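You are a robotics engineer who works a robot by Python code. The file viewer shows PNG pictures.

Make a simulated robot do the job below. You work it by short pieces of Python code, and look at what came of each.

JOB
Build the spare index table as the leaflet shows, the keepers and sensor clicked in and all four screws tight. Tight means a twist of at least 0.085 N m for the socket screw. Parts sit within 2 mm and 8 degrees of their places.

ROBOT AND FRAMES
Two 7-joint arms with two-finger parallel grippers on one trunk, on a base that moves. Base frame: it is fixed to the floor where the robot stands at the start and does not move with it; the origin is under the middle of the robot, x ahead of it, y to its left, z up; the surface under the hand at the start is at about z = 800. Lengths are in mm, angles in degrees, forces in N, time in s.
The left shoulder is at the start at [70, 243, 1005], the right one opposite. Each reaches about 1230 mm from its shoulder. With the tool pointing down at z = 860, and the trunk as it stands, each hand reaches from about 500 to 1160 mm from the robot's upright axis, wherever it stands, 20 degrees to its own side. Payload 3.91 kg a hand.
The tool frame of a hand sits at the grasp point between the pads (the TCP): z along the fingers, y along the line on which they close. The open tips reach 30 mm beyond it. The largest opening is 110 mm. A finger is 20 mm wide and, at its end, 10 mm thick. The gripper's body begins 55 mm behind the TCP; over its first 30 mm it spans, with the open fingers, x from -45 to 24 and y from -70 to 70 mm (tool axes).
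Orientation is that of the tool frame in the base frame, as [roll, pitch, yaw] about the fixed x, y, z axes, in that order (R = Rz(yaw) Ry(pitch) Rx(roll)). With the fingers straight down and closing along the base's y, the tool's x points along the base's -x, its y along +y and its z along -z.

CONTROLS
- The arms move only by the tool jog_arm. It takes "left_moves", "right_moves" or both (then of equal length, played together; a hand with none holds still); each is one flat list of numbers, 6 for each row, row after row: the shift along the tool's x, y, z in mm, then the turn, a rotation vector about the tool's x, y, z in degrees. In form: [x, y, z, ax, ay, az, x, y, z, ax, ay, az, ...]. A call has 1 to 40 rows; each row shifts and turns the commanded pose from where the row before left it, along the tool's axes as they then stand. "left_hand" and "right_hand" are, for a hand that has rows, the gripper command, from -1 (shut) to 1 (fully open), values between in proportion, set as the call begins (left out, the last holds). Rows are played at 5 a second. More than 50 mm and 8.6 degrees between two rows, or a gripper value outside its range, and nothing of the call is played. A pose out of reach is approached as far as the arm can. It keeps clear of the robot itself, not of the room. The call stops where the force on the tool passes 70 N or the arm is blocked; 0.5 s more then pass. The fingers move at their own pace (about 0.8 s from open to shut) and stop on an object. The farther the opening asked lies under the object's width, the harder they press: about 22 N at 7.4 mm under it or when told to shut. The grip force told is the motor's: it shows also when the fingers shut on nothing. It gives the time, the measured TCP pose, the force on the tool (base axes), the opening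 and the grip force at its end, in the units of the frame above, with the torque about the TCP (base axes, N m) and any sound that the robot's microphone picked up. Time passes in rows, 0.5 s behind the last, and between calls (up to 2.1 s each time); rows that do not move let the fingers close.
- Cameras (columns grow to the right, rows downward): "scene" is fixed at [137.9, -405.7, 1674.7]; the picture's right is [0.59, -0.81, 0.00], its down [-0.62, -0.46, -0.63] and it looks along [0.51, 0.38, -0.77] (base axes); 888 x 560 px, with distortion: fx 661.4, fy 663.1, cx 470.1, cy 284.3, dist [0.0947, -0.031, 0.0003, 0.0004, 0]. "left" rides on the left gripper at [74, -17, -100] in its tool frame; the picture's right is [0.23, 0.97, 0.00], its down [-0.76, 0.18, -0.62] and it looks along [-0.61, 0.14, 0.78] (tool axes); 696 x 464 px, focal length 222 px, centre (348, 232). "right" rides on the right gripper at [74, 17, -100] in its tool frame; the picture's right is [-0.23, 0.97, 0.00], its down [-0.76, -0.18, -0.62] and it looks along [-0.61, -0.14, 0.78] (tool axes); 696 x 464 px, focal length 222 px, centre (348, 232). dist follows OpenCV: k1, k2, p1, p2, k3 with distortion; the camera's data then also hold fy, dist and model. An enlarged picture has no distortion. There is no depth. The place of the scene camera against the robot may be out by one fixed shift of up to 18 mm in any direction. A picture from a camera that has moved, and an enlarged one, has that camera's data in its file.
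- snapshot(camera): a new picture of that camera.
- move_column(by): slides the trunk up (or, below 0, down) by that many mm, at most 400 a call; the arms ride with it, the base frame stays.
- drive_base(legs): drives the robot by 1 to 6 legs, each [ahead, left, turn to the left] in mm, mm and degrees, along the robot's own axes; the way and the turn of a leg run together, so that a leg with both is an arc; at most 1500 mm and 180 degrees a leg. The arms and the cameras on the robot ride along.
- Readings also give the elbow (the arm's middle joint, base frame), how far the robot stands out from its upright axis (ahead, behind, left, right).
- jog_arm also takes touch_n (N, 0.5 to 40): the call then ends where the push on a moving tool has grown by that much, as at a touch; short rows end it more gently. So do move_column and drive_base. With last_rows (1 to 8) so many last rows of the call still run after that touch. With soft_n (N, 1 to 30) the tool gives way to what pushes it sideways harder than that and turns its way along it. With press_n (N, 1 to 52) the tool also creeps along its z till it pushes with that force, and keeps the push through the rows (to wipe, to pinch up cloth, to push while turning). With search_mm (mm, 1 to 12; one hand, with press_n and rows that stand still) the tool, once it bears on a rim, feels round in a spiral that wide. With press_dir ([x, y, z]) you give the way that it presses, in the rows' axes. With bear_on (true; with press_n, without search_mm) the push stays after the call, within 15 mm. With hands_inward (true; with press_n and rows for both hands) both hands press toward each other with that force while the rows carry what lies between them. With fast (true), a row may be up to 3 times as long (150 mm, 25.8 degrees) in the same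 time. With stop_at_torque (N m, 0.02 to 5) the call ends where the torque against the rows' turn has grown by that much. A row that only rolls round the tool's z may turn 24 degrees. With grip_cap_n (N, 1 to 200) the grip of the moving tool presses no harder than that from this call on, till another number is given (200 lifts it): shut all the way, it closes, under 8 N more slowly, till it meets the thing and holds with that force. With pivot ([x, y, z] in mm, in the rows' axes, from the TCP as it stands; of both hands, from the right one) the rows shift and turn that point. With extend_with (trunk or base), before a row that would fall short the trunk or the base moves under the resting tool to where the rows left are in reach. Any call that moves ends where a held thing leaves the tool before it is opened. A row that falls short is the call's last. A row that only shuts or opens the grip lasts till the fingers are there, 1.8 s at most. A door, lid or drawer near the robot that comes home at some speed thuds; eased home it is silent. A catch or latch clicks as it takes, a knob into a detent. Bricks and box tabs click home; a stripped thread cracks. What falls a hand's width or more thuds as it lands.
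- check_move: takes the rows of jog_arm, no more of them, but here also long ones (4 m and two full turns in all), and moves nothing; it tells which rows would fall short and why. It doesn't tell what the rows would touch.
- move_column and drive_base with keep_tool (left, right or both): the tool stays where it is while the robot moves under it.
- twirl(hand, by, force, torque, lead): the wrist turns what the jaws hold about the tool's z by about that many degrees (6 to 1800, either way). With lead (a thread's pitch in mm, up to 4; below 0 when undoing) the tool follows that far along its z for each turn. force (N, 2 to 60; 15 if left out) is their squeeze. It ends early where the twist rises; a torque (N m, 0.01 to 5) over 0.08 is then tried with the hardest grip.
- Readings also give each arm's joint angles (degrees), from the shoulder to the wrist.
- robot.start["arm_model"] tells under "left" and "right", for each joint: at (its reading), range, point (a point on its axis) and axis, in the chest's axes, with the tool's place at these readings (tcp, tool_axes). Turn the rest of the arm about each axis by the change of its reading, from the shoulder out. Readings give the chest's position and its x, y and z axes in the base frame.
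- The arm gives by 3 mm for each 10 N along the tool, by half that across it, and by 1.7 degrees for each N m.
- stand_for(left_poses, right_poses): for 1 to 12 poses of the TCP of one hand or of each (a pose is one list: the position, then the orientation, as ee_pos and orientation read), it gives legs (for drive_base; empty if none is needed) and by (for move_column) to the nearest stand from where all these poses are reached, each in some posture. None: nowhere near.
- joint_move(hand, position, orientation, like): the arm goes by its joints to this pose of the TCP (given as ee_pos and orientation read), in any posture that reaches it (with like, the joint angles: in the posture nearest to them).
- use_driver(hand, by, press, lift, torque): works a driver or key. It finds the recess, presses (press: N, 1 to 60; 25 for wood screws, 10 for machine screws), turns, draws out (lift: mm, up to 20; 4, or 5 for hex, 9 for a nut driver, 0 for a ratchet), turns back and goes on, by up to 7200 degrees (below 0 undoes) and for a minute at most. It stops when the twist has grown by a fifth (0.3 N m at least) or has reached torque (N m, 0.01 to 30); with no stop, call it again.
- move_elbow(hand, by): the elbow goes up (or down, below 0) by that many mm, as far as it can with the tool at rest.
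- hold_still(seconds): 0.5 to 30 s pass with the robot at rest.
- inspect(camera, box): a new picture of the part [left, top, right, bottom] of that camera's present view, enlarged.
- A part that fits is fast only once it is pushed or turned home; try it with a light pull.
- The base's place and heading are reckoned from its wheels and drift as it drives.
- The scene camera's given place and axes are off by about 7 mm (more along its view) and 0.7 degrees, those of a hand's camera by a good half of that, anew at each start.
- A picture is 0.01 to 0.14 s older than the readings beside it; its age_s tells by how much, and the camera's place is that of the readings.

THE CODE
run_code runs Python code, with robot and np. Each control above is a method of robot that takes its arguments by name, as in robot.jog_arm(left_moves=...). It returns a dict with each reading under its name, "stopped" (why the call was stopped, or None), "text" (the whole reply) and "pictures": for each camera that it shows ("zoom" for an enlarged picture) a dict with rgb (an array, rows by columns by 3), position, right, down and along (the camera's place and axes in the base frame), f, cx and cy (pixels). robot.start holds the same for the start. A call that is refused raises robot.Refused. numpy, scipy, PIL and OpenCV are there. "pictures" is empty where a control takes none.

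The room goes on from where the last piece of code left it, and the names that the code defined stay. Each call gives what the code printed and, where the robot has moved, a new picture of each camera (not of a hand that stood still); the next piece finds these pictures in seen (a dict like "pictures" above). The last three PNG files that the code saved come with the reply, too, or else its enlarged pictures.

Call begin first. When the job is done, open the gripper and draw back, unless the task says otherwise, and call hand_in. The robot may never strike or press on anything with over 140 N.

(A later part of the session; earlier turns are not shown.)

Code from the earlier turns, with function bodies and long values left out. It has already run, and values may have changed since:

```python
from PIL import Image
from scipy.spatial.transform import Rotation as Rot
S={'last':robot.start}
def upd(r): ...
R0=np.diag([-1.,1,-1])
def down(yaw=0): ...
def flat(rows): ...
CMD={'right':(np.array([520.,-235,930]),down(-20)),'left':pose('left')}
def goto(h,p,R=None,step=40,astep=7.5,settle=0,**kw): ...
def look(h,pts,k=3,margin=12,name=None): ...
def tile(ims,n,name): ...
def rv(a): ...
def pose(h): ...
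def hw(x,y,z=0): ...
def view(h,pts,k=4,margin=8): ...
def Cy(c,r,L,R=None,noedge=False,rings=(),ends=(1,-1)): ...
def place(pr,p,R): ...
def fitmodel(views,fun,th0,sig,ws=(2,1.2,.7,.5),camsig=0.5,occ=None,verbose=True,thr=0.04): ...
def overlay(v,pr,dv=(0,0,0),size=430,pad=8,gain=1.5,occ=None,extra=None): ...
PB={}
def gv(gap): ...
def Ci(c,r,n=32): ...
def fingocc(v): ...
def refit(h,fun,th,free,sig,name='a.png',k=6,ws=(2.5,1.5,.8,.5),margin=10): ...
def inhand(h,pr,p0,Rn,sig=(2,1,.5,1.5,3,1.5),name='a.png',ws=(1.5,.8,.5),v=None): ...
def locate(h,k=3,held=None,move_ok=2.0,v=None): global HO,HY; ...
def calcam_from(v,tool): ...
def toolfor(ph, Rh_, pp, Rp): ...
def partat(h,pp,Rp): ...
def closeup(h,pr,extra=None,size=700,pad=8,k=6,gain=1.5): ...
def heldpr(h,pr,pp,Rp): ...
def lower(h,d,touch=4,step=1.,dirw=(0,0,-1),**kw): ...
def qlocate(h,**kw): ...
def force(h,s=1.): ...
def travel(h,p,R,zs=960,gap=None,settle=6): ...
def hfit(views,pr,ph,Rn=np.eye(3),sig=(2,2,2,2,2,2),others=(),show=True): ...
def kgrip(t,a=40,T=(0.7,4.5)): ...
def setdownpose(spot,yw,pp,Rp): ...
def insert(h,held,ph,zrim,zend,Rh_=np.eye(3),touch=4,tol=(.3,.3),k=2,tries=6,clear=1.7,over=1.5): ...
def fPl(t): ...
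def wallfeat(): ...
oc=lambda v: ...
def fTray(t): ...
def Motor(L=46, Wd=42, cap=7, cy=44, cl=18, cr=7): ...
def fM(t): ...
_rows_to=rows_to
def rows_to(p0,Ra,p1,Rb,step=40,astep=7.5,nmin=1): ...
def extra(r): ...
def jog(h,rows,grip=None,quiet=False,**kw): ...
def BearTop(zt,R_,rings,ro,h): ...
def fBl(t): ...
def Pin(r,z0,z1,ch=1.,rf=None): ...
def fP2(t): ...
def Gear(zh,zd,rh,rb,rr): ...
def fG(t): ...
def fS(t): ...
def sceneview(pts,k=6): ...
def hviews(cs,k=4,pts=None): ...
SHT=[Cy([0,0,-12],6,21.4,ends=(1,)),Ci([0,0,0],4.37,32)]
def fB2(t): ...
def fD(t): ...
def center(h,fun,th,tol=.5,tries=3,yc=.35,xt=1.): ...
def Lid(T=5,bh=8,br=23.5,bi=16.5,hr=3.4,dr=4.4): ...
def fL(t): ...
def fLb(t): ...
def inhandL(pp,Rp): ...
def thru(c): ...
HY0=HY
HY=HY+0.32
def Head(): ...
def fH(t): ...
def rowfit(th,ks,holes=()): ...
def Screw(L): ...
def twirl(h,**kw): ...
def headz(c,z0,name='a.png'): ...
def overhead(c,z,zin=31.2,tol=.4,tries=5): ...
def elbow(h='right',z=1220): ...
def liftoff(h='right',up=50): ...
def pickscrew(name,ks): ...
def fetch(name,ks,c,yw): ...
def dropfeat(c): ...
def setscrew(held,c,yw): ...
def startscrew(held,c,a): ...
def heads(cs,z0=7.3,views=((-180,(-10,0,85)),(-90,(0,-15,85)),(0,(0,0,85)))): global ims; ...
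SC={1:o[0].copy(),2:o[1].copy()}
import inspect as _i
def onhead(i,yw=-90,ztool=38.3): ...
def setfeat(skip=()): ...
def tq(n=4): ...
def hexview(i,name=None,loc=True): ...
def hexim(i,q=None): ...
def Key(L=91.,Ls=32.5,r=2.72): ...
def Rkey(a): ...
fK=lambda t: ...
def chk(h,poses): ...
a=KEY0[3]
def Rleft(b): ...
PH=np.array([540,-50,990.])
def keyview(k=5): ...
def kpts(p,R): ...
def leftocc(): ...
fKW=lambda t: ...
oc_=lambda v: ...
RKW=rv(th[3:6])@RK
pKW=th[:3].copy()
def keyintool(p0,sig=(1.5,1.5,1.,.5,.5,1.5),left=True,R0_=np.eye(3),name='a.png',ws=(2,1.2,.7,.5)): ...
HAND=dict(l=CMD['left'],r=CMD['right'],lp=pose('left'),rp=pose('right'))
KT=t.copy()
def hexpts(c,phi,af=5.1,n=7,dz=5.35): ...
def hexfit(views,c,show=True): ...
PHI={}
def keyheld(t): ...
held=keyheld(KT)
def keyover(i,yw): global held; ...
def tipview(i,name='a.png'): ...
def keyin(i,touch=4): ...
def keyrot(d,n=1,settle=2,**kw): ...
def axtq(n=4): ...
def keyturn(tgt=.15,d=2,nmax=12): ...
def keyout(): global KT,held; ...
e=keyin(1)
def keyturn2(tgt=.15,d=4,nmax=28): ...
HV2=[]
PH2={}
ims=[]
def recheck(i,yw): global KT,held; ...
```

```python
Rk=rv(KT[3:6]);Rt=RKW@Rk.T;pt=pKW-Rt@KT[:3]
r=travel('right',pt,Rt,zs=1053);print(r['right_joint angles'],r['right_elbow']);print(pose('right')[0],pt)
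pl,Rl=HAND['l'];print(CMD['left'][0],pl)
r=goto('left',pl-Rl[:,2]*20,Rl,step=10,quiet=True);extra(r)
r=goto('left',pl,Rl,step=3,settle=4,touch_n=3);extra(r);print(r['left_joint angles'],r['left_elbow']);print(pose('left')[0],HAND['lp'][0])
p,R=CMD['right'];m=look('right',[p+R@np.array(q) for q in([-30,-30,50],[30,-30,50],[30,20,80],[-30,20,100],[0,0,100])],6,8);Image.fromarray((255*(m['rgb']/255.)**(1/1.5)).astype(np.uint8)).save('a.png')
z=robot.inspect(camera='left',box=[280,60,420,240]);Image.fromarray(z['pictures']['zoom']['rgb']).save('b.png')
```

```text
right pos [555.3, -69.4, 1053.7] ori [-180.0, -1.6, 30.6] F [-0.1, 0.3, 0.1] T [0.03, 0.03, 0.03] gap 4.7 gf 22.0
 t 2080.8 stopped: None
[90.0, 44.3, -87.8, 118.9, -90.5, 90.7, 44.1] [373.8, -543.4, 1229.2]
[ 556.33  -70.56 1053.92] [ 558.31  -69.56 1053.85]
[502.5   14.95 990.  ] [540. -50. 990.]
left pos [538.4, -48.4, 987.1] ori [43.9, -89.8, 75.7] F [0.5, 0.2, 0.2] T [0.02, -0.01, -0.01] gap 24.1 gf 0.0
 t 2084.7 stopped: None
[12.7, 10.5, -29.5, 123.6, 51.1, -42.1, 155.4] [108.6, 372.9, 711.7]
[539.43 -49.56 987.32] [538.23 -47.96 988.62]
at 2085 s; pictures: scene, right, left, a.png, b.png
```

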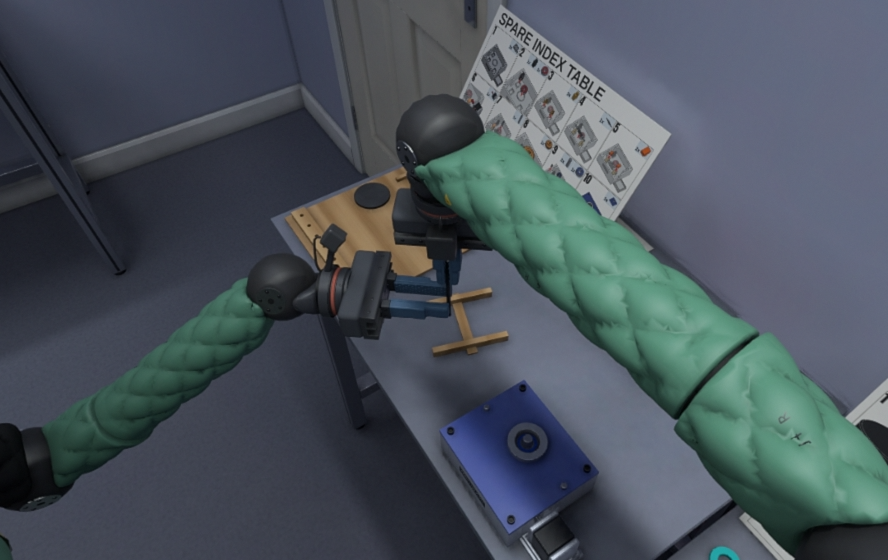

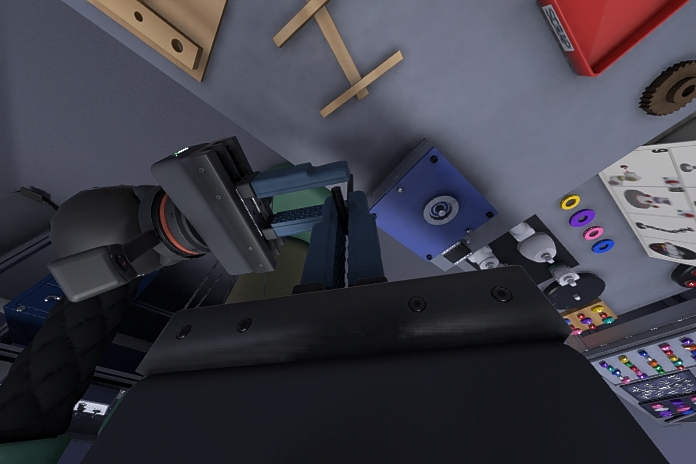

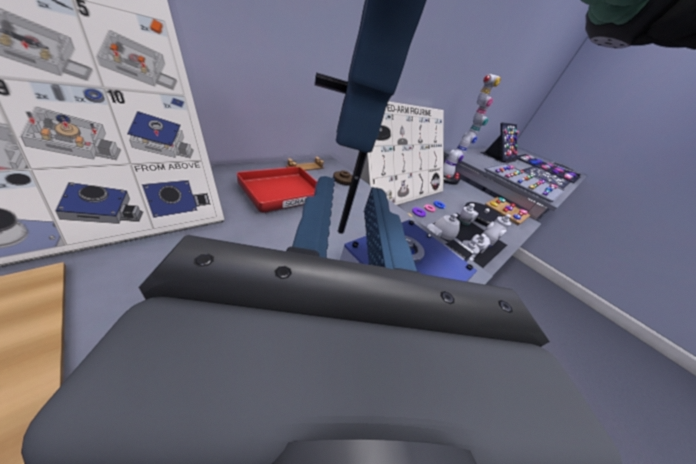

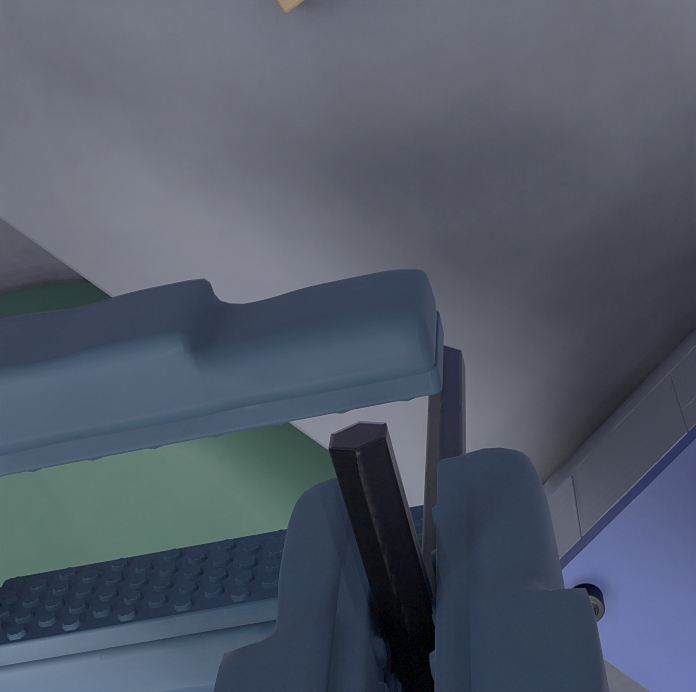

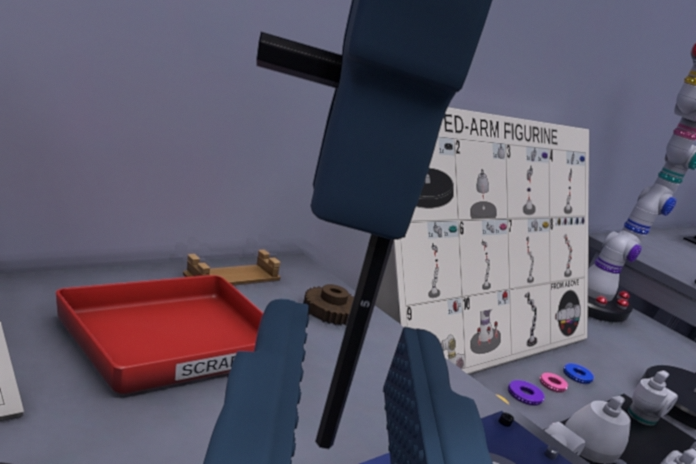

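```python
r=jog('left',[[0,0,.5,0,0,0]]*2+[[0]*6]*2,quiet=True)
r=jog('left',[[0]*6]*6,grip=-1);extra(r);force('left',.5);print(S['last']['right_contact_force'])
p,R=CMD['right'];m=look('right',[p+R@np.array(q) for q in([-30,-30,50],[30,-30,50],[30,20,80],[-30,20,100],[0,0,100])],6,8);Image.fromarray((255*(m['rgb']/255.)**(1/1.5)).astype(np.uint8)).save('a.png')
```

```text
left pos [538.6, -49.5, 989.6] ori [130.2, -90.0, -10.5] F [-0.7, -0.7, -0.1] T [0.07, -0.07, 0.01] gap 4.7 gf 22.0
 t 2087.4 stopped: None
  F [-1.0, 1.0, -0.1] T [0.0, -0.06, -0.02]
[1.3, 0.6, 0.1]
at 2088 s; pictures: scene, left, a.png
```

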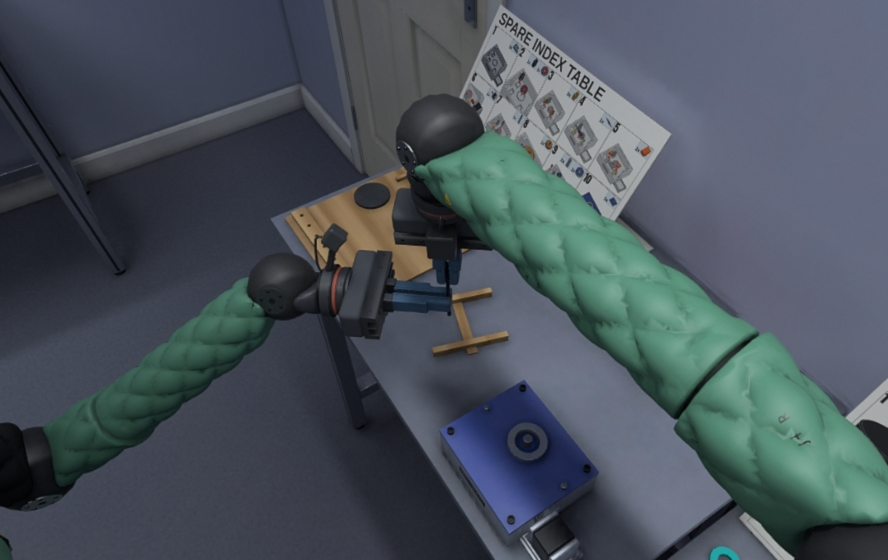

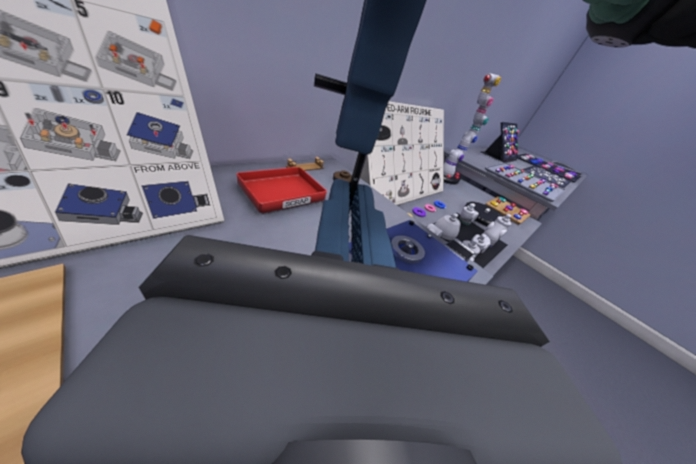

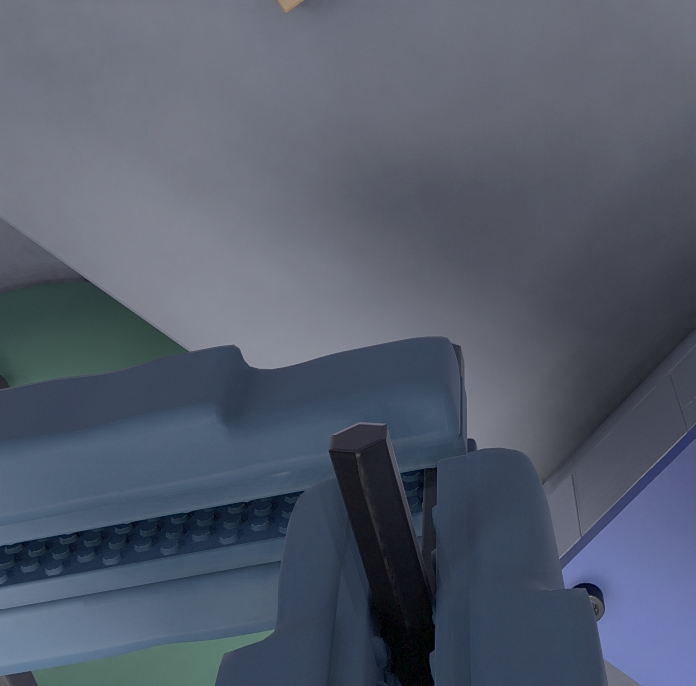

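```python
r=jog('right',[[0]*6]*4,grip=gv(30));extra(r)
r=jog('right',[[0,0,-5,0,0,0]]*4+[[0,0,-15,0,0,0]]*4);extra(r);print(r['left_finger_gap'])
r=travel('right',np.array([430,-470,1080.]),down(HY-90),zs=1130,gap=110)
c0=CMD['left'];rows=_rows_to(*CMD['left'],PH,down(a),20,6);print(len(rows),np.sum(rows,0))
print(robot.check_move(left_moves=flat(rows))['text'][:300])
r=jog('left',rows[:11]);extra(r);print(r['left_joint angles'],r['left_elbow'])
r=upd(robot.move_elbow(hand='left',by=300));extra(r);print(r['left_joint angles'],r['left_elbow'],r['left_finger_gap'])
```

```text
right pos [555.8, -69.4, 1053.6] ori [-179.7, -2.1, 30.6] F [0.6, 0.2, -0.4] T [0.01, -0.01, -0.05] gap 29.4 gf 0.2
 t 2089.1 stopped: None
right pos [554.2, -70.7, 1132.2] ori [-179.7, -2.1, 30.6] F [-0.2, 0.3, -0.4] T [0.02, -0.01, -0.02] gap 29.4 gf 0.0
 t 2091.3 stopped: None
4.7
right pos [429.5, -469.9, 1079.1] ori [179.9, -0.1, 69.3] F [-0.2, 0.8, 1.4] T [0.01, 0.01, 0.01] gap 109.9 gf 0.1
 t 2097.5 stopped: None
26 [   0.18    0.62   -0.58 -103.05  -39.16  103.05]
every row is in reach
left pos [538.3, -48.5, 989.0] ori [-133.8, -44.7, -152.3] F [0.2, 0.4, 0.0] T [0.0, 0.0, -0.04] gap 4.7 gf 21.8
 t 2100.1 stopped: None
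[40.5, 24.5, -45.4, 113.9, 84.8, -67.8, 110.4] [306.5, 494.0, 862.2]
[82.7, 37.3, -97.4, 113.8, 117.3, -27.2, 99.7] [409.0, 593.2, 1167.6] 4.7
at 2103 s; pictures: scene, right, left
```

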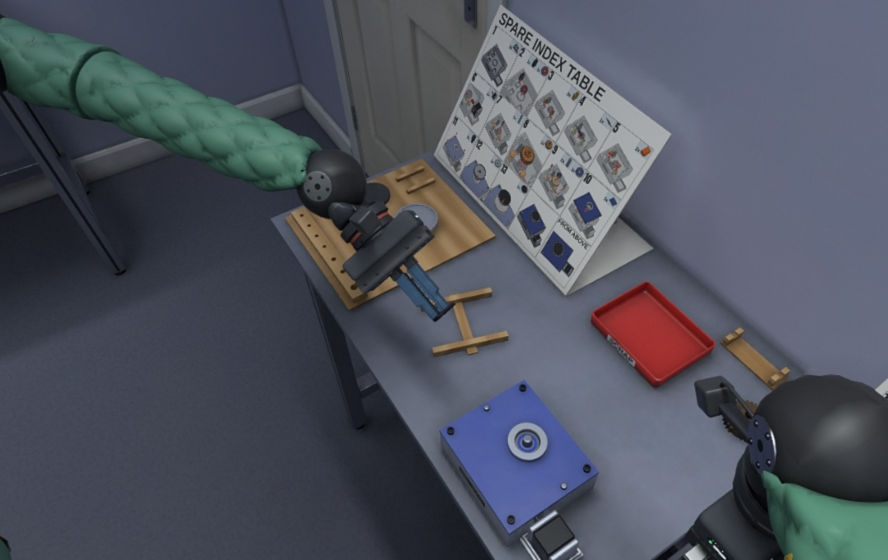

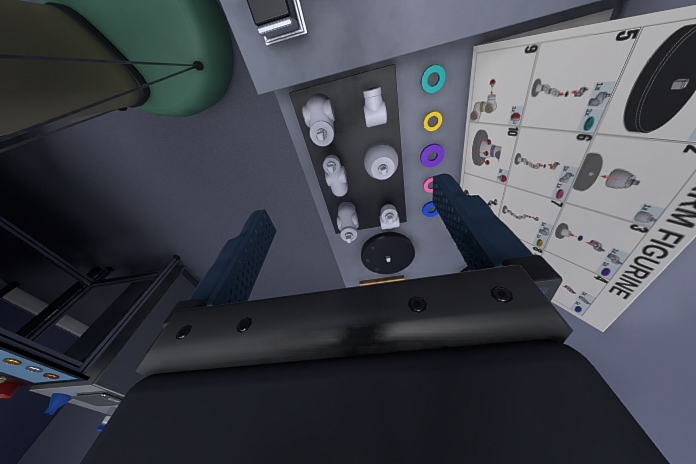

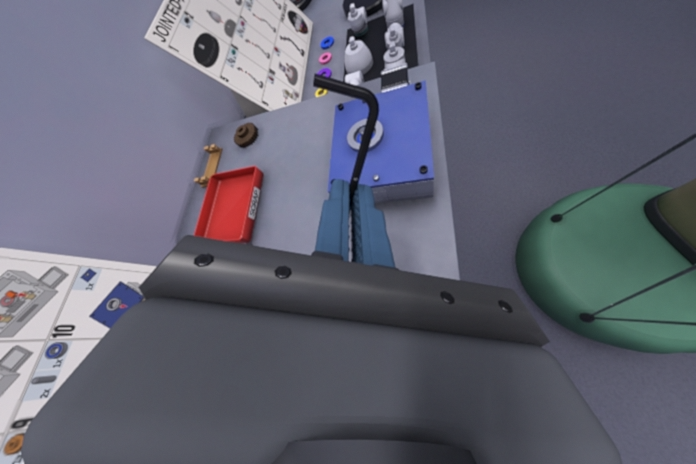

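```python
r=jog('left',rows[11:]);extra(r);print(r['left_joint angles'],r['left_elbow']);assert r['left_elbow'][2]>1100
pb=np.array([678.9,-365.8,0])
r=goto('left',pb+[0,0,960],down(a),step=20);extra(r);print(r['left_joint angles'],r['left_elbow']);assert r['left_elbow'][2]>1080
r=goto('left',pb+[0,0,870],down(a),step=15,quiet=True);extra(r)
r=goto('left',pb+[0,0,842],down(a),step=5,settle=2,touch_n=4);extra(r)
r=lower('left',14,touch=3.5,step=1);force('left',.5)
z2=robot.inspect(camera='scene',box=[620,370,730,470]);Image.fromarray(z2['pictures']['zoom']['rgb']).save('b.png')
```

```text
left pos [538.4, -48.9, 988.7] ori [-179.7, 0.0, 161.2] F [-0.7, 0.2, 0.2] T [0.02, -0.04, -0.01] gap 4.7 gf 21.9
 t 2106.2 stopped: None
[103.8, 18.2, -109.9, 109.3, 97.4, -70.6, 68.9] [472.9, 427.1, 1341.3]
left pos [677.1, -365.6, 959.4] ori [-179.9, 0.0, 161.4] F [0.2, 0.5, -0.1] T [0.02, -0.03, 0.0] gap 4.7 gf 21.8
 t 2110.3 stopped: None
[94.1, -18.3, -106.3, 53.2, 103.7, -77.8, 50.9] [462.0, 90.5, 1251.3]
left pos [677.6, -366.0, 842.3] ori [-180.0, 0.0, 161.4] F [0.4, 0.1, -0.4] T [0.0, -0.01, 0.01] gap 4.7 gf 21.7
 t 2114.5 stopped: None
left pos [677.3, -366.3, 829.8] ori [-180.0, 0.0, 161.4] F [-0.3, -0.4, 0.9] T [0.01, -0.02, 0.0] gap 4.7 gf 22.0
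 t 2118.0 stopped: stopped in row 14 (left hand): the force on the tool changed by as much as was asked; the commanded pose now lies on the row's line, as far along as the tool got
  >> stopped in row 14 (left hand): the force on the tool changed by as much as was asked; the commanded pose now lies on the row's line, as far along as the tool got
  F [0.1, -0.9, 0.0] T [0.0, 0.0, -0.01]
at 2118 s; pictures: scene, left, b.png
```

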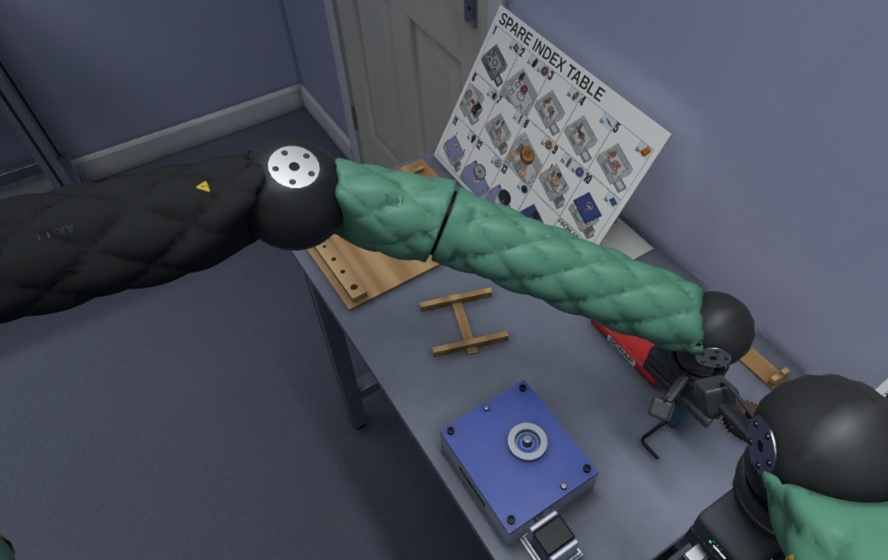

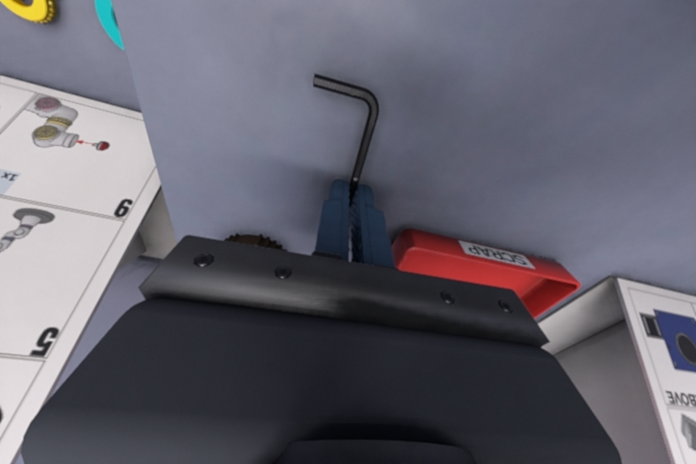

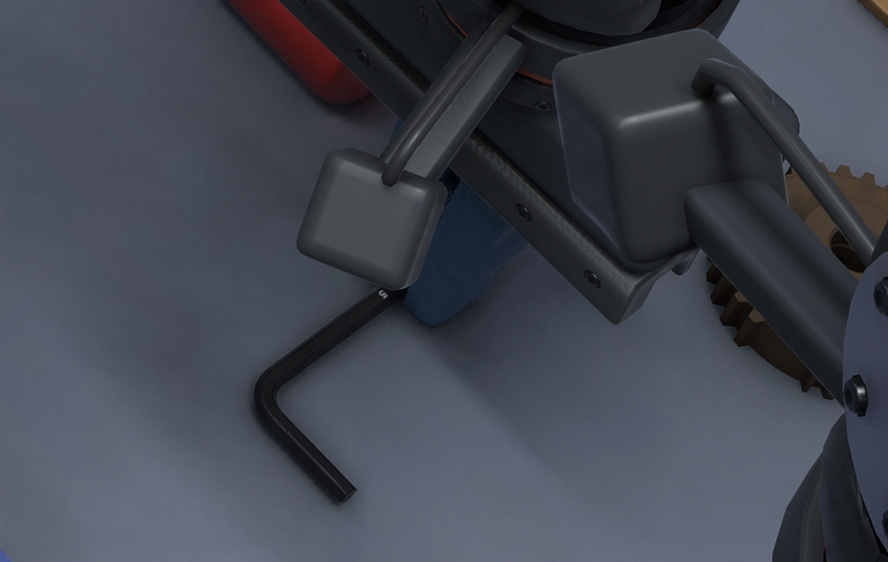

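```python
r=jog('left',[[0]*6]*5,grip=gv(20));extra(r)
r=jog('left',[[0,0,-3,0,0,0]]*4+[[0,0,-20,0,0,0]]*6);extra(r)
r=goto('left',np.array([540,0,1080.]),down(a),step=30);extra(r);print(r['left_joint angles'],r['left_elbow'])
r=goto('left',np.array([450,380,1200.]),down(0),step=30,settle=2,grip=1);extra(r);print(r['left_joint angles'],r['left_elbow'])
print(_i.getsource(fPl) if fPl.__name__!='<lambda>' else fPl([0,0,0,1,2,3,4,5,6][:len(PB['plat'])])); print(PB['plat']); print(SHT)
```

```text
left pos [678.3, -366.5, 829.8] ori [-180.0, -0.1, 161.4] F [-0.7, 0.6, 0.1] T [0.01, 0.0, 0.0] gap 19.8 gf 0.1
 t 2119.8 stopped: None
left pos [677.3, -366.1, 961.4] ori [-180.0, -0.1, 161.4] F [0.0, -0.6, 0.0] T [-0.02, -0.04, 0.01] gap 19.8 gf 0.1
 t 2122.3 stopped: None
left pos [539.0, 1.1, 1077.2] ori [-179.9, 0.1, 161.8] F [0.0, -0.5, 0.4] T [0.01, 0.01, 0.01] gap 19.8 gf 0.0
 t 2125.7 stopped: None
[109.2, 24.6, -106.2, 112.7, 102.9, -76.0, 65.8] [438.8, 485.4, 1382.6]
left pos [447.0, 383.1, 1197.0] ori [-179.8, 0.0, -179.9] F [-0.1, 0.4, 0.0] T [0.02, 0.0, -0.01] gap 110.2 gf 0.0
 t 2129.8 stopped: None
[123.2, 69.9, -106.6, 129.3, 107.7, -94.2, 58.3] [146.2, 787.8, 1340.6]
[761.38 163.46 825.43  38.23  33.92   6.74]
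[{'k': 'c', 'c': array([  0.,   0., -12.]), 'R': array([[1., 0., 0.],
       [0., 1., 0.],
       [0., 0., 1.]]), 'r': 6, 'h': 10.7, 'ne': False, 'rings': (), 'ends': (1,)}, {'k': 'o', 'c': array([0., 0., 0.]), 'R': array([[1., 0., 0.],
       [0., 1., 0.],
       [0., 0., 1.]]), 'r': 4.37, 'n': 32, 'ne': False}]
at 2130 s; pictures: scene, left
```

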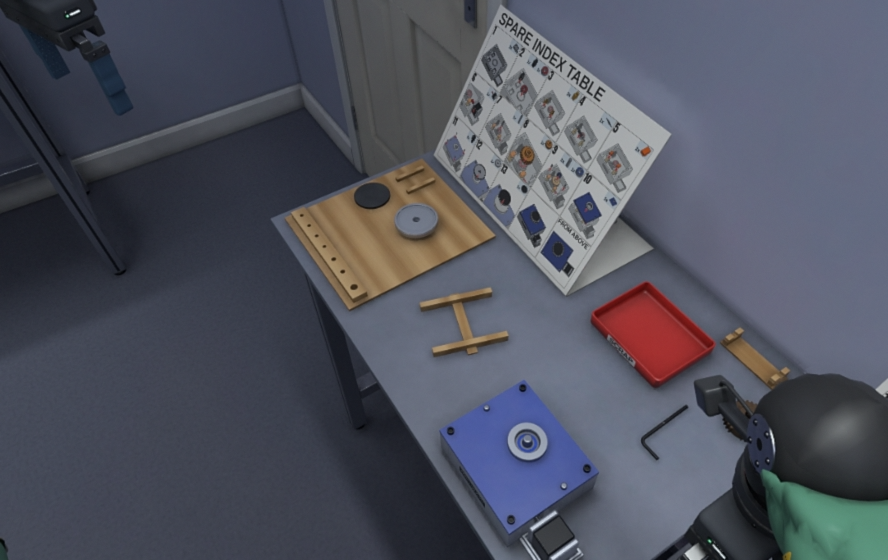

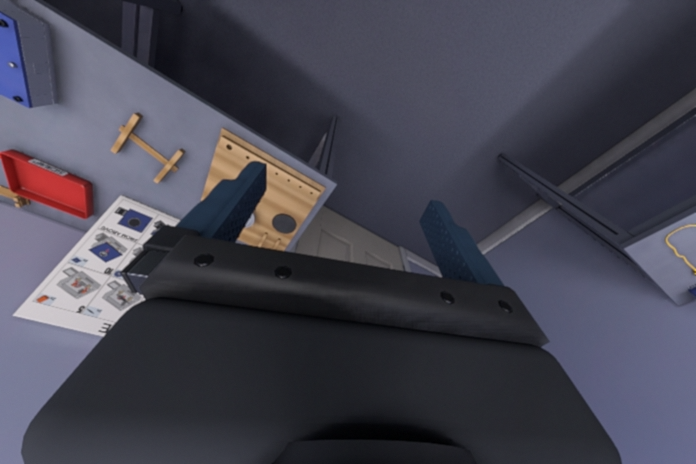

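```python
PV=[]
def bpts(): return [(761+i*45,163+j*45,z) for i in(-1,1) for j in(-1,1) for z in(808,826)]+[(773+i*40,277+j*40,810) for i in(-1,1) for j in(-1,1)]
for yw,p in ((HY0,(740,215,900)),(HY0-70,(735,150,900))):
    r=travel('right',np.array(p,float),down(yw),zs=1000 if not PV else 900,gap=110);print(r['right_joint angles'],r['right_elbow'])
    PV.append(view('right',bpts(),6,6))
fMat=lambda t:[Cy([t[0],t[1],t[2]-t[4]/2],t[3],t[4],ends=(1,-1))]
tp=fitmodel(PV,fPl,PB['plat'],[3,3,1,.5,.5,.5],ws=(3,2,1.2,.7,.5),occ=fingocc)
tm=fitmodel(PV,fMat,[773,277,812.5,32.5,4],[5,5,1.5,2,1.5],ws=(6,4,3,2,1.2,.7,.5),occ=fingocc)
tile([overlay(v,fPl(tp),size=600,occ=fingocc,gain=1.3,pad=12) for v in PV]+[overlay(v,fMat(tm),size=600,occ=fingocc,gain=1.8,pad=12) for v in PV],2,'a.png')
```

```text
right pos [738.1, 213.4, 901.6] ori [-180.0, 0.2, 158.8] F [0.2, -0.3, -1.0] T [0.0, 0.0, -0.01] gap 109.9 gf 0.0
 t 2140.7 stopped: None
[80.7, 8.1, -90.9, 74.0, -98.8, 85.0, -92.3] [493.9, -228.8, 1147.6]
right pos [733.1, 151.1, 900.4] ori [179.9, 0.3, 89.1] F [-0.3, -1.2, -0.2] T [0.03, 0.03, 0.0] gap 109.9 gf 0.1
 t 2144.0 stopped: None
[79.1, 14.6, -87.9, 80.2, -100.8, 87.5, -23.3] [487.1, -292.7, 1124.2]
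fit [763.38 162.64 826.48  38.45  34.15   6.36] sd [0.41 0.49 0.74 0.17 0.15 0.08] n 310 med 0.05
fit [773.   275.75 813.89  33.44   4.31] sd [0.52 0.4  1.1  0.2  0.35] n 96 med 0.02
at 2144 s; pictures: scene, right, a.png
```

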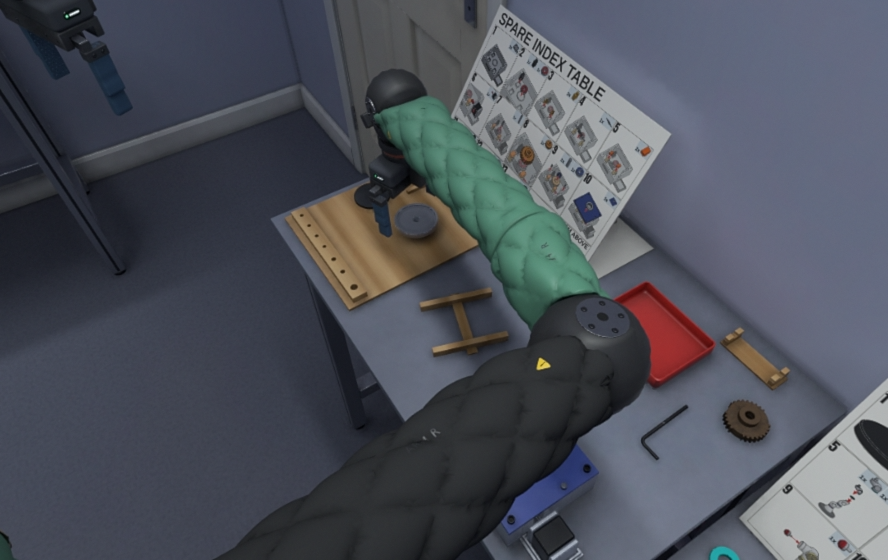

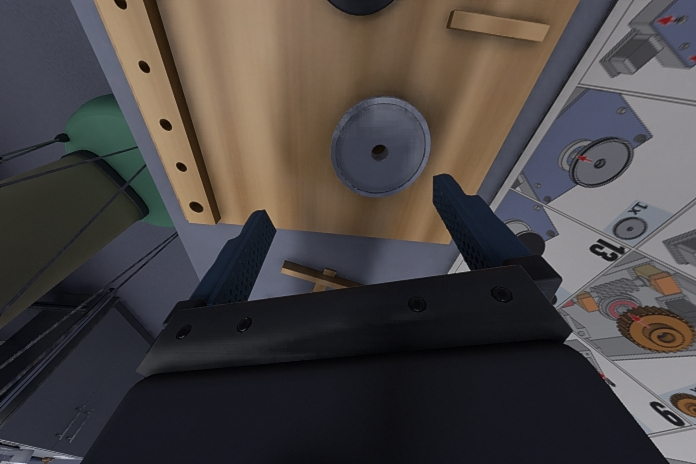

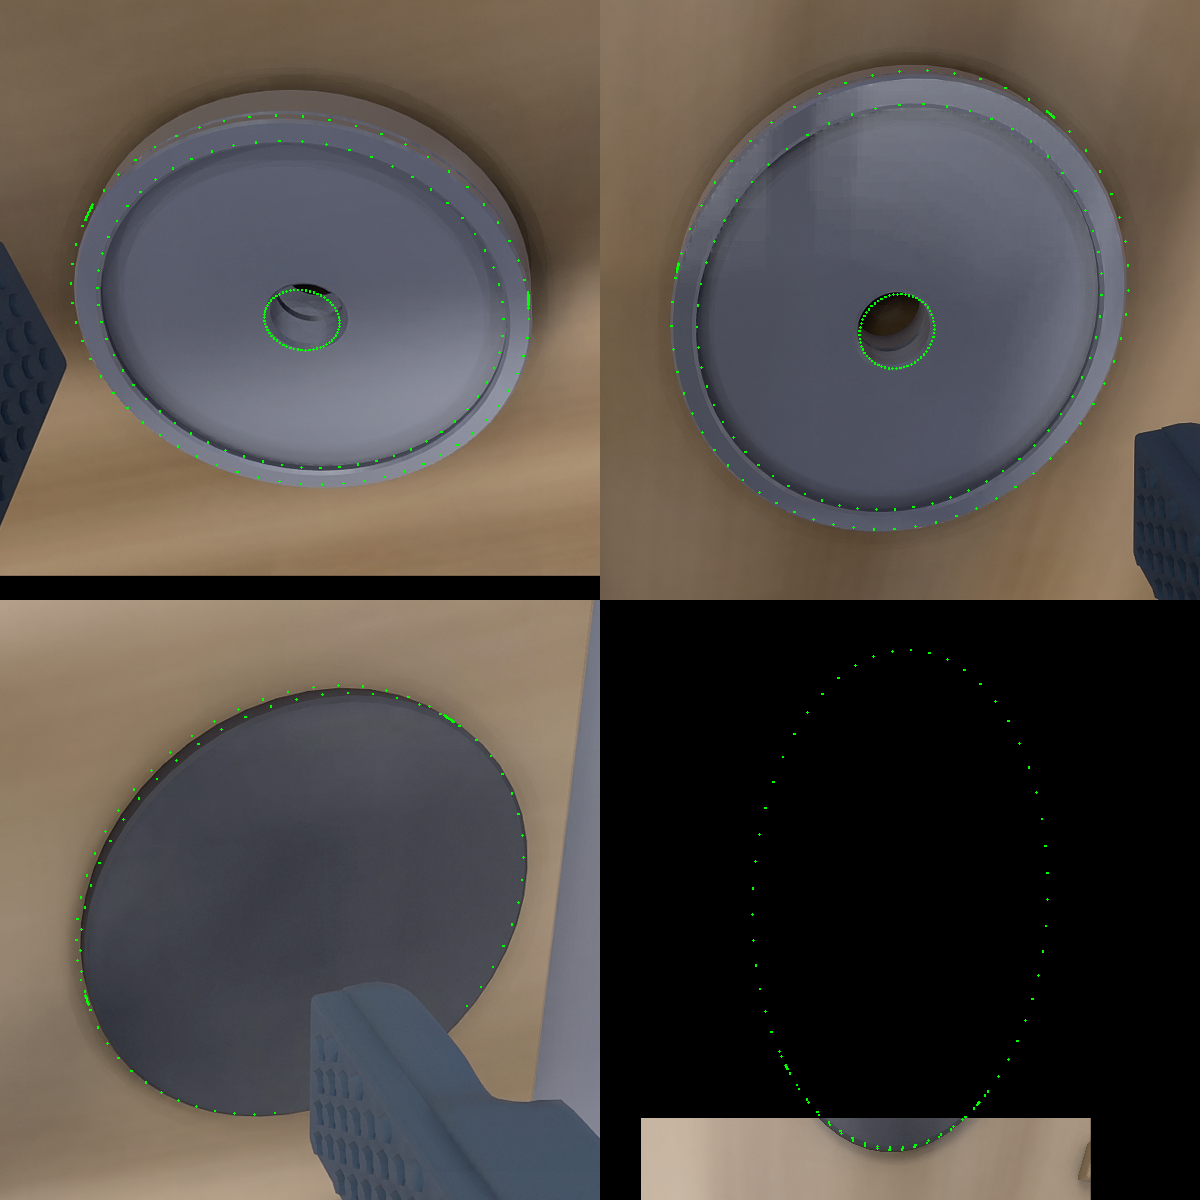

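```python
r=travel('right',np.array([763,163,872.]),down(HY0),zs=900,gap=96)
PV.append(view('right',bpts()[:8],6,6))
def Plat(R=38,H=10,r1=37.2,r2=34.2,r3=6.7,d=2.5): return [Cy([0,0,-.7-(H-.7)/2],R,H-.7,ends=(-1,)),Ci([0,0,0],r1,64),Ci([0,0,0],r2,64),Ci([0,0,-d],r3,32)]
fP=lambda t:place(Plat(*t[3:9]),t[:3],np.eye(3))
tp=fitmodel(PV,fP,[763.4,162.6,826,38,10,37.4,34.4,6.7,2.5],[2,2,1,.5,2,.5,.5,.5,1],ws=(1.5,1,.7,.5),occ=fingocc);print(S['dv'])
tile([overlay(calcam_from(v,(v['tool'][0]+dv,v['tool'][1])),fP(tp),size=750,occ=fingocc,gain=1.4,pad=5) for v,dv in zip(PV,S['dv'])],3,'a.png')
```

```text
right pos [759.9, 163.6, 871.1] ori [-179.9, 0.2, 158.7] F [0.4, -1.1, 0.1] T [-0.01, -0.02, 0.0] gap 96.0 gf 0.1
 t 2147.7 stopped: None
fit [763.07 162.68 826.96  38.36   9.38  38.35  34.05   6.7    2.5 ] sd [0.36 0.39 0.66 0.16 0.22 0.15 0.14 0.5  1.  ] n 486 med 0.02
[[-0.57 -0.44 -0.24]
 [ 0.12  0.18  0.12]
 [ 0.47  0.26 -0.12]]
at 2148 s; pictures: scene, right
```

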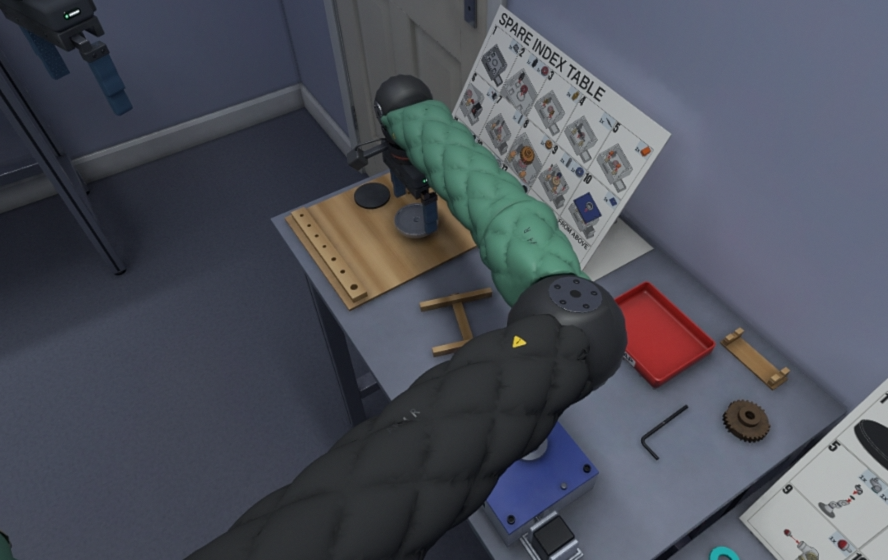

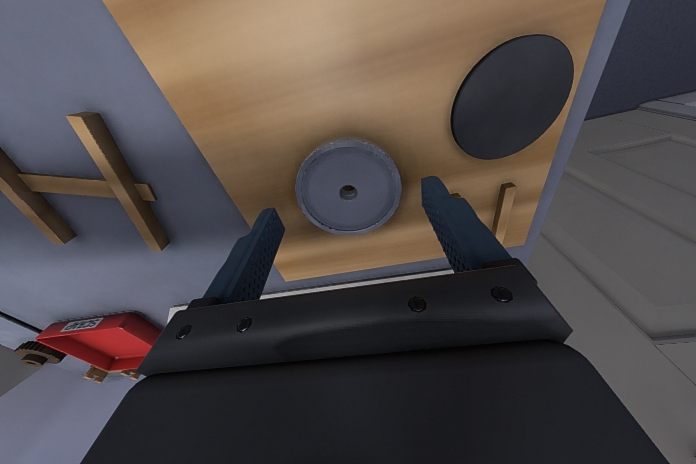

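```python
def Plat(R=38,H=9.4,r2=33.8,r3=6.7,d=2.5): return [Cy([0,0,-(H+d+.2)/2],R,H-d-.2,ends=(-1,)),Ci([0,0,0],R,64),Ci([0,0,0],r2,64),Ci([0,0,-d],r3,32)]
fP=lambda t:place(Plat(*t[3:8]),t[:3],np.eye(3))
tp=fitmodel(PV,fP,[763.1,162.7,826.5,38.2,9.4,34,6.7,2.5],[2,2,1,.3,2,.5,.5,1],ws=(1.5,1,.7,.5),occ=fingocc);print(S['dv'])
tile([overlay(calcam_from(v,(v['tool'][0]+dv,v['tool'][1])),fP(tp),size=700,occ=fingocc,gain=1.4,pad=5) for v,dv in list(zip(PV,S['dv']))[1:]],2,'c.png')
```

```text
fit [763.07 162.67 826.97  38.36   9.37  34.05   6.26   2.66] sd [0.35 0.39 0.64 0.15 0.21 0.13 0.04 0.11] n 581 med 0.02
[[-0.58 -0.44 -0.2 ]
 [ 0.12  0.19  0.16]
 [ 0.46  0.26 -0.07]]
at 2148 s; pictures: c.png
```

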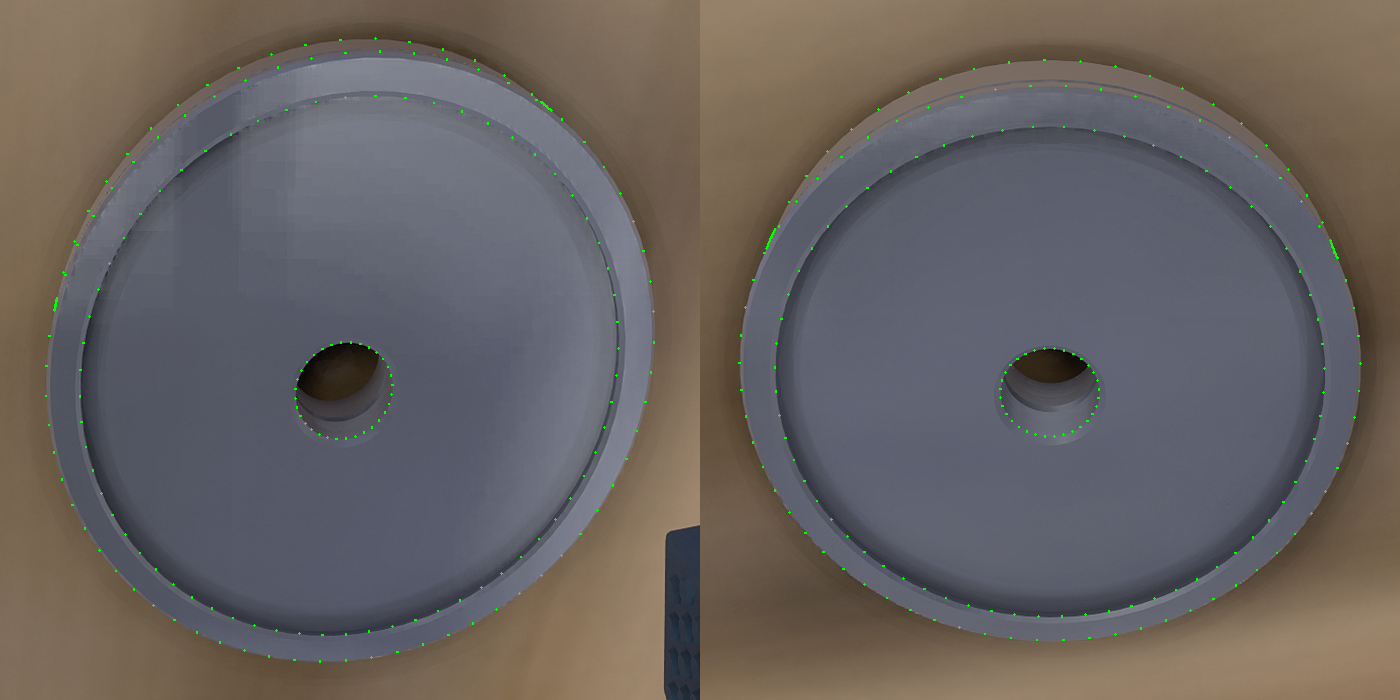

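```python
PLAT=Plat(*tp[3:8]);fPP=lambda t:place(PLAT,t[:3],np.eye(3))
r=goto('right',np.r_[tp[:2],848.5],down(HY0),step=5,touch_n=4,settle=3,grip=gv(90));extra(r)
th=refit('right',fPP,tp[:3],[0,1,2],[2,2,1],name=None);p,R=CMD['right'];S['pin']=R.T@(th-p);print(th,S['pin'])
th=center('right',fPP,th,tol=.5,xt=.6,tries=4)
r=jog('right',[[0]*6]*6,grip=-1);extra(r);force('right',.5)
r=lower('right',12,6,step=1.5,dirw=(0,0,1));force('right',1)
pp,Rp=inhand('right',PLAT,S['pin'],R0,sig=(1.5,1,.7,1,2,.01));print(pp,np.degrees(Rot.from_matrix(Rp@R0.T).as_rotvec()))
```

```text
right pos [760.1, 162.3, 847.8] ori [-179.8, 0.1, 158.7] F [-1.5, -0.3, 0.3] T [0.01, -0.02, 0.02] gap 89.9 gf 0.0
 t 2149.5 stopped: None
fit [763.04 162.52 826.7 ] sd [0.05 0.04 0.09] n 192 med 0.02
[763.04 162.52 826.7 ] [-0.93  0.67 20.89]
fit [761.86 162.64] sd [0.04 0.04] n 192 med 0.08
in tool [ 0.27  0.84 20.87]
right pos [761.1, 163.8, 847.2] ori [-179.8, 0.2, 158.9] F [0.4, -0.3, 0.5] T [-0.02, 0.01, 0.03] gap 76.4 gf 22.2
 t 2152.2 stopped: None
  F [-0.2, 0.0, 0.3] T [-0.02, -0.01, 0.02]
right pos [760.0, 162.2, 861.3] ori [-179.8, 0.2, 158.9] F [-0.2, 0.1, -0.7] T [-0.01, -0.01, 0.02] gap 76.4 gf 21.5
 t 2154.7 stopped: None
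  F [0.3, 0.6, -1.4] T [-0.01, 0.03, -0.02]
fit [ 0.35  0.29 21.32 -0.1   0.06  0.  ] sd [0.07 0.05 0.13 0.2  0.18 0.01] n 185 med 0.02
[ 0.35  0.29 21.32] [-0.1   0.06  0.  ]
at 2156 s; pictures: scene, right, a.png
```

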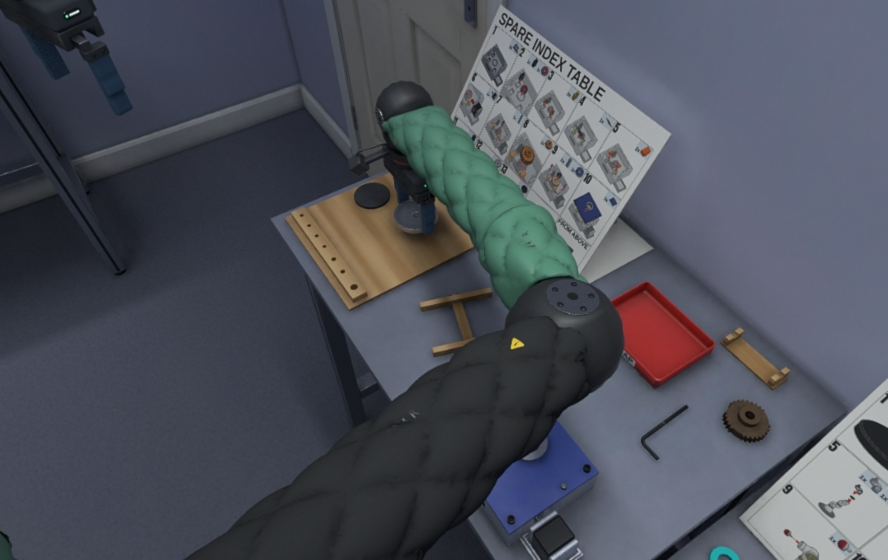

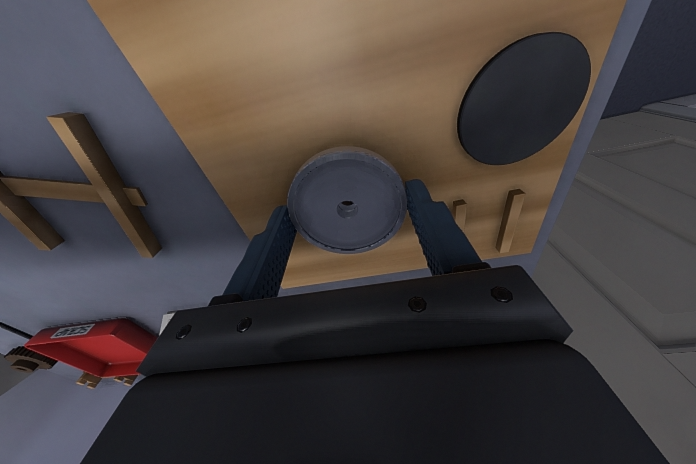

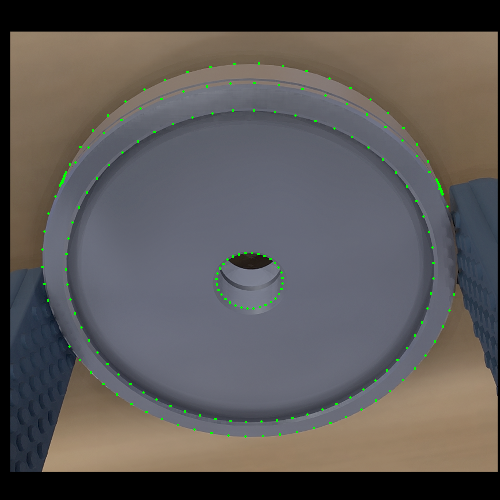

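```python
ims=[];ts=hfit(S['HV'],SHT,(16.1,0,22.4),sig=(1,1,1,.1,.1,.01),show=False);print('shaft',ts[:3])
PSOL=[Cy([0,0,-4.7],38.6,9.6),Cy([0,0,-14],15,9)]
held=(PSOL,pp,Rp)
p,R=toolfor([ts[0],ts[1],62],np.eye(3),pp,Rp)
r=travel('right',p,R,zs=950);print(r['right_joint angles'],r['right_elbow'])
pp,Rp=inhand('right',PLAT,pp,Rp,sig=(1.5,1,.7,1,2,.01),name=None);held=(PSOL,pp,Rp)
locate('right',held=held);print(partat('right',pp,Rp));tile([S['ih'],S['hv'].resize((500,500))],2,'a.png')
```

```text
fit [15.96  0.15 22.34  0.   -0.01  0.  ] sd [0.05 0.05 0.11 0.1  0.1  0.01] n 278 med 0.06
shaft [15.96  0.15 22.34]
right pos [505.6, -235.1, 928.3] ori [179.9, -0.2, 159.6] F [-0.2, 0.2, -1.7] T [-0.01, 0.0, -0.03] gap 76.4 gf 22.2
 t 2161.4 stopped: None
[79.0, 63.2, -90.0, 124.8, -99.9, 84.5, -97.3] [230.4, -656.6, 1175.3]
fit [ 0.34  0.28 21.36 -0.06 -0.06  0.  ] sd [0.07 0.05 0.13 0.2  0.19 0.01] n 187 med 0.02
housing seen at offset [-0.19 -1.14 -0.48] yaw -0.04 sd [0.03 0.04 0.1  0.02]
(array([18.95, -0.28, 59.67]), array([0.28, 0.24, 0.46]))
at 2161 s; pictures: scene, right, a.png
```

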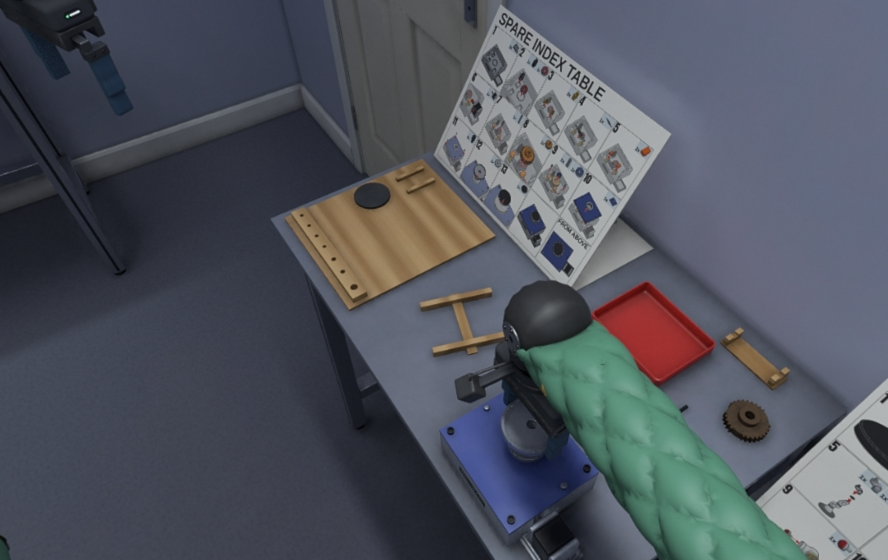

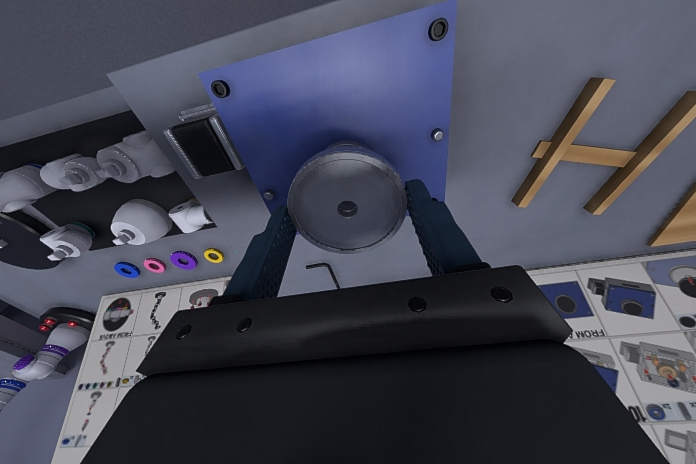

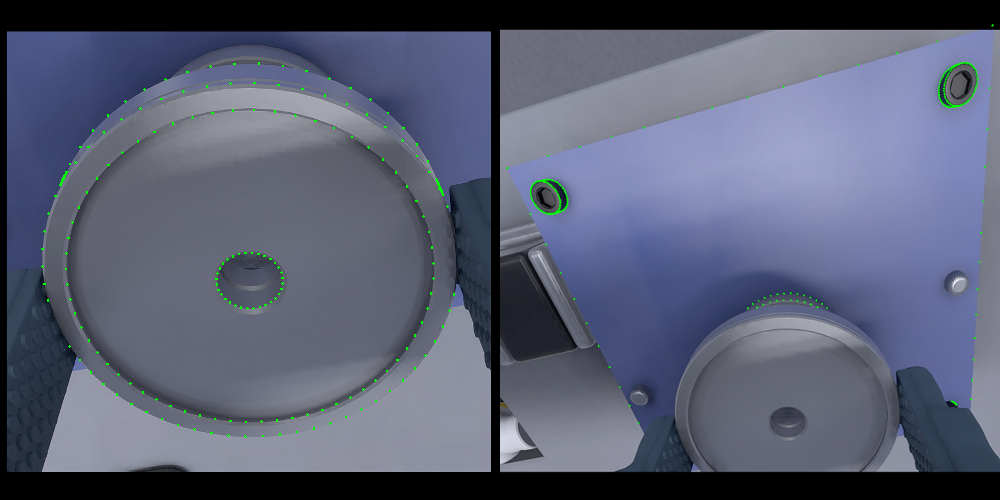

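```python
ok=insert('right',held,(16.0,0.1),41.0,22,touch=4,tol=(.35,.35),k=3,over=1,clear=2.0,tries=6)
force('right',.5);print(ok);closeup('right',heldpr('right',PLAT,pp,Rp),pad=8,gain=1.4).save('a.png')
z2=robot.inspect(camera='scene',box=[470,390,600,490]);Image.fromarray(z2['pictures']['zoom']['rgb']).save('b.png')
```

```text
at (array([15.69,  0.33, 45.59]), array([-0.04, -0.18, -0.05]))
  align 0 [-0.31  0.23  2.59] [-0.04 -0.18 -0.05]
  align 1 [ 0.12 -0.34 -0.07] [-0.06 -0.16 -0.06]
right pos [503.2, -232.7, 896.1] ori [-179.9, 0.2, 159.0] F [-0.1, 1.6, 0.4] T [0.01, -0.02, -0.01] gap 76.4 gf 22.0
 t 2169.0 stopped: stopped in row 20 (right hand): the force on the tool changed by as much as was asked; the commanded pose now lies on the row's line, as far along as the tool got
  >> stopped in row 20 (right hand): the force on the tool changed by as much as was asked; the commanded pose now lies on the row's line, as far along as the tool got
  end (array([16.34, -0.12, 26.4 ]), array([ 0.04, -0.12, -0.05]))
  F [0.6, 0.7, 1.1] T [0.02, -0.02, -0.03]
False
at 2170 s; pictures: scene, right, a.png, b.png
```

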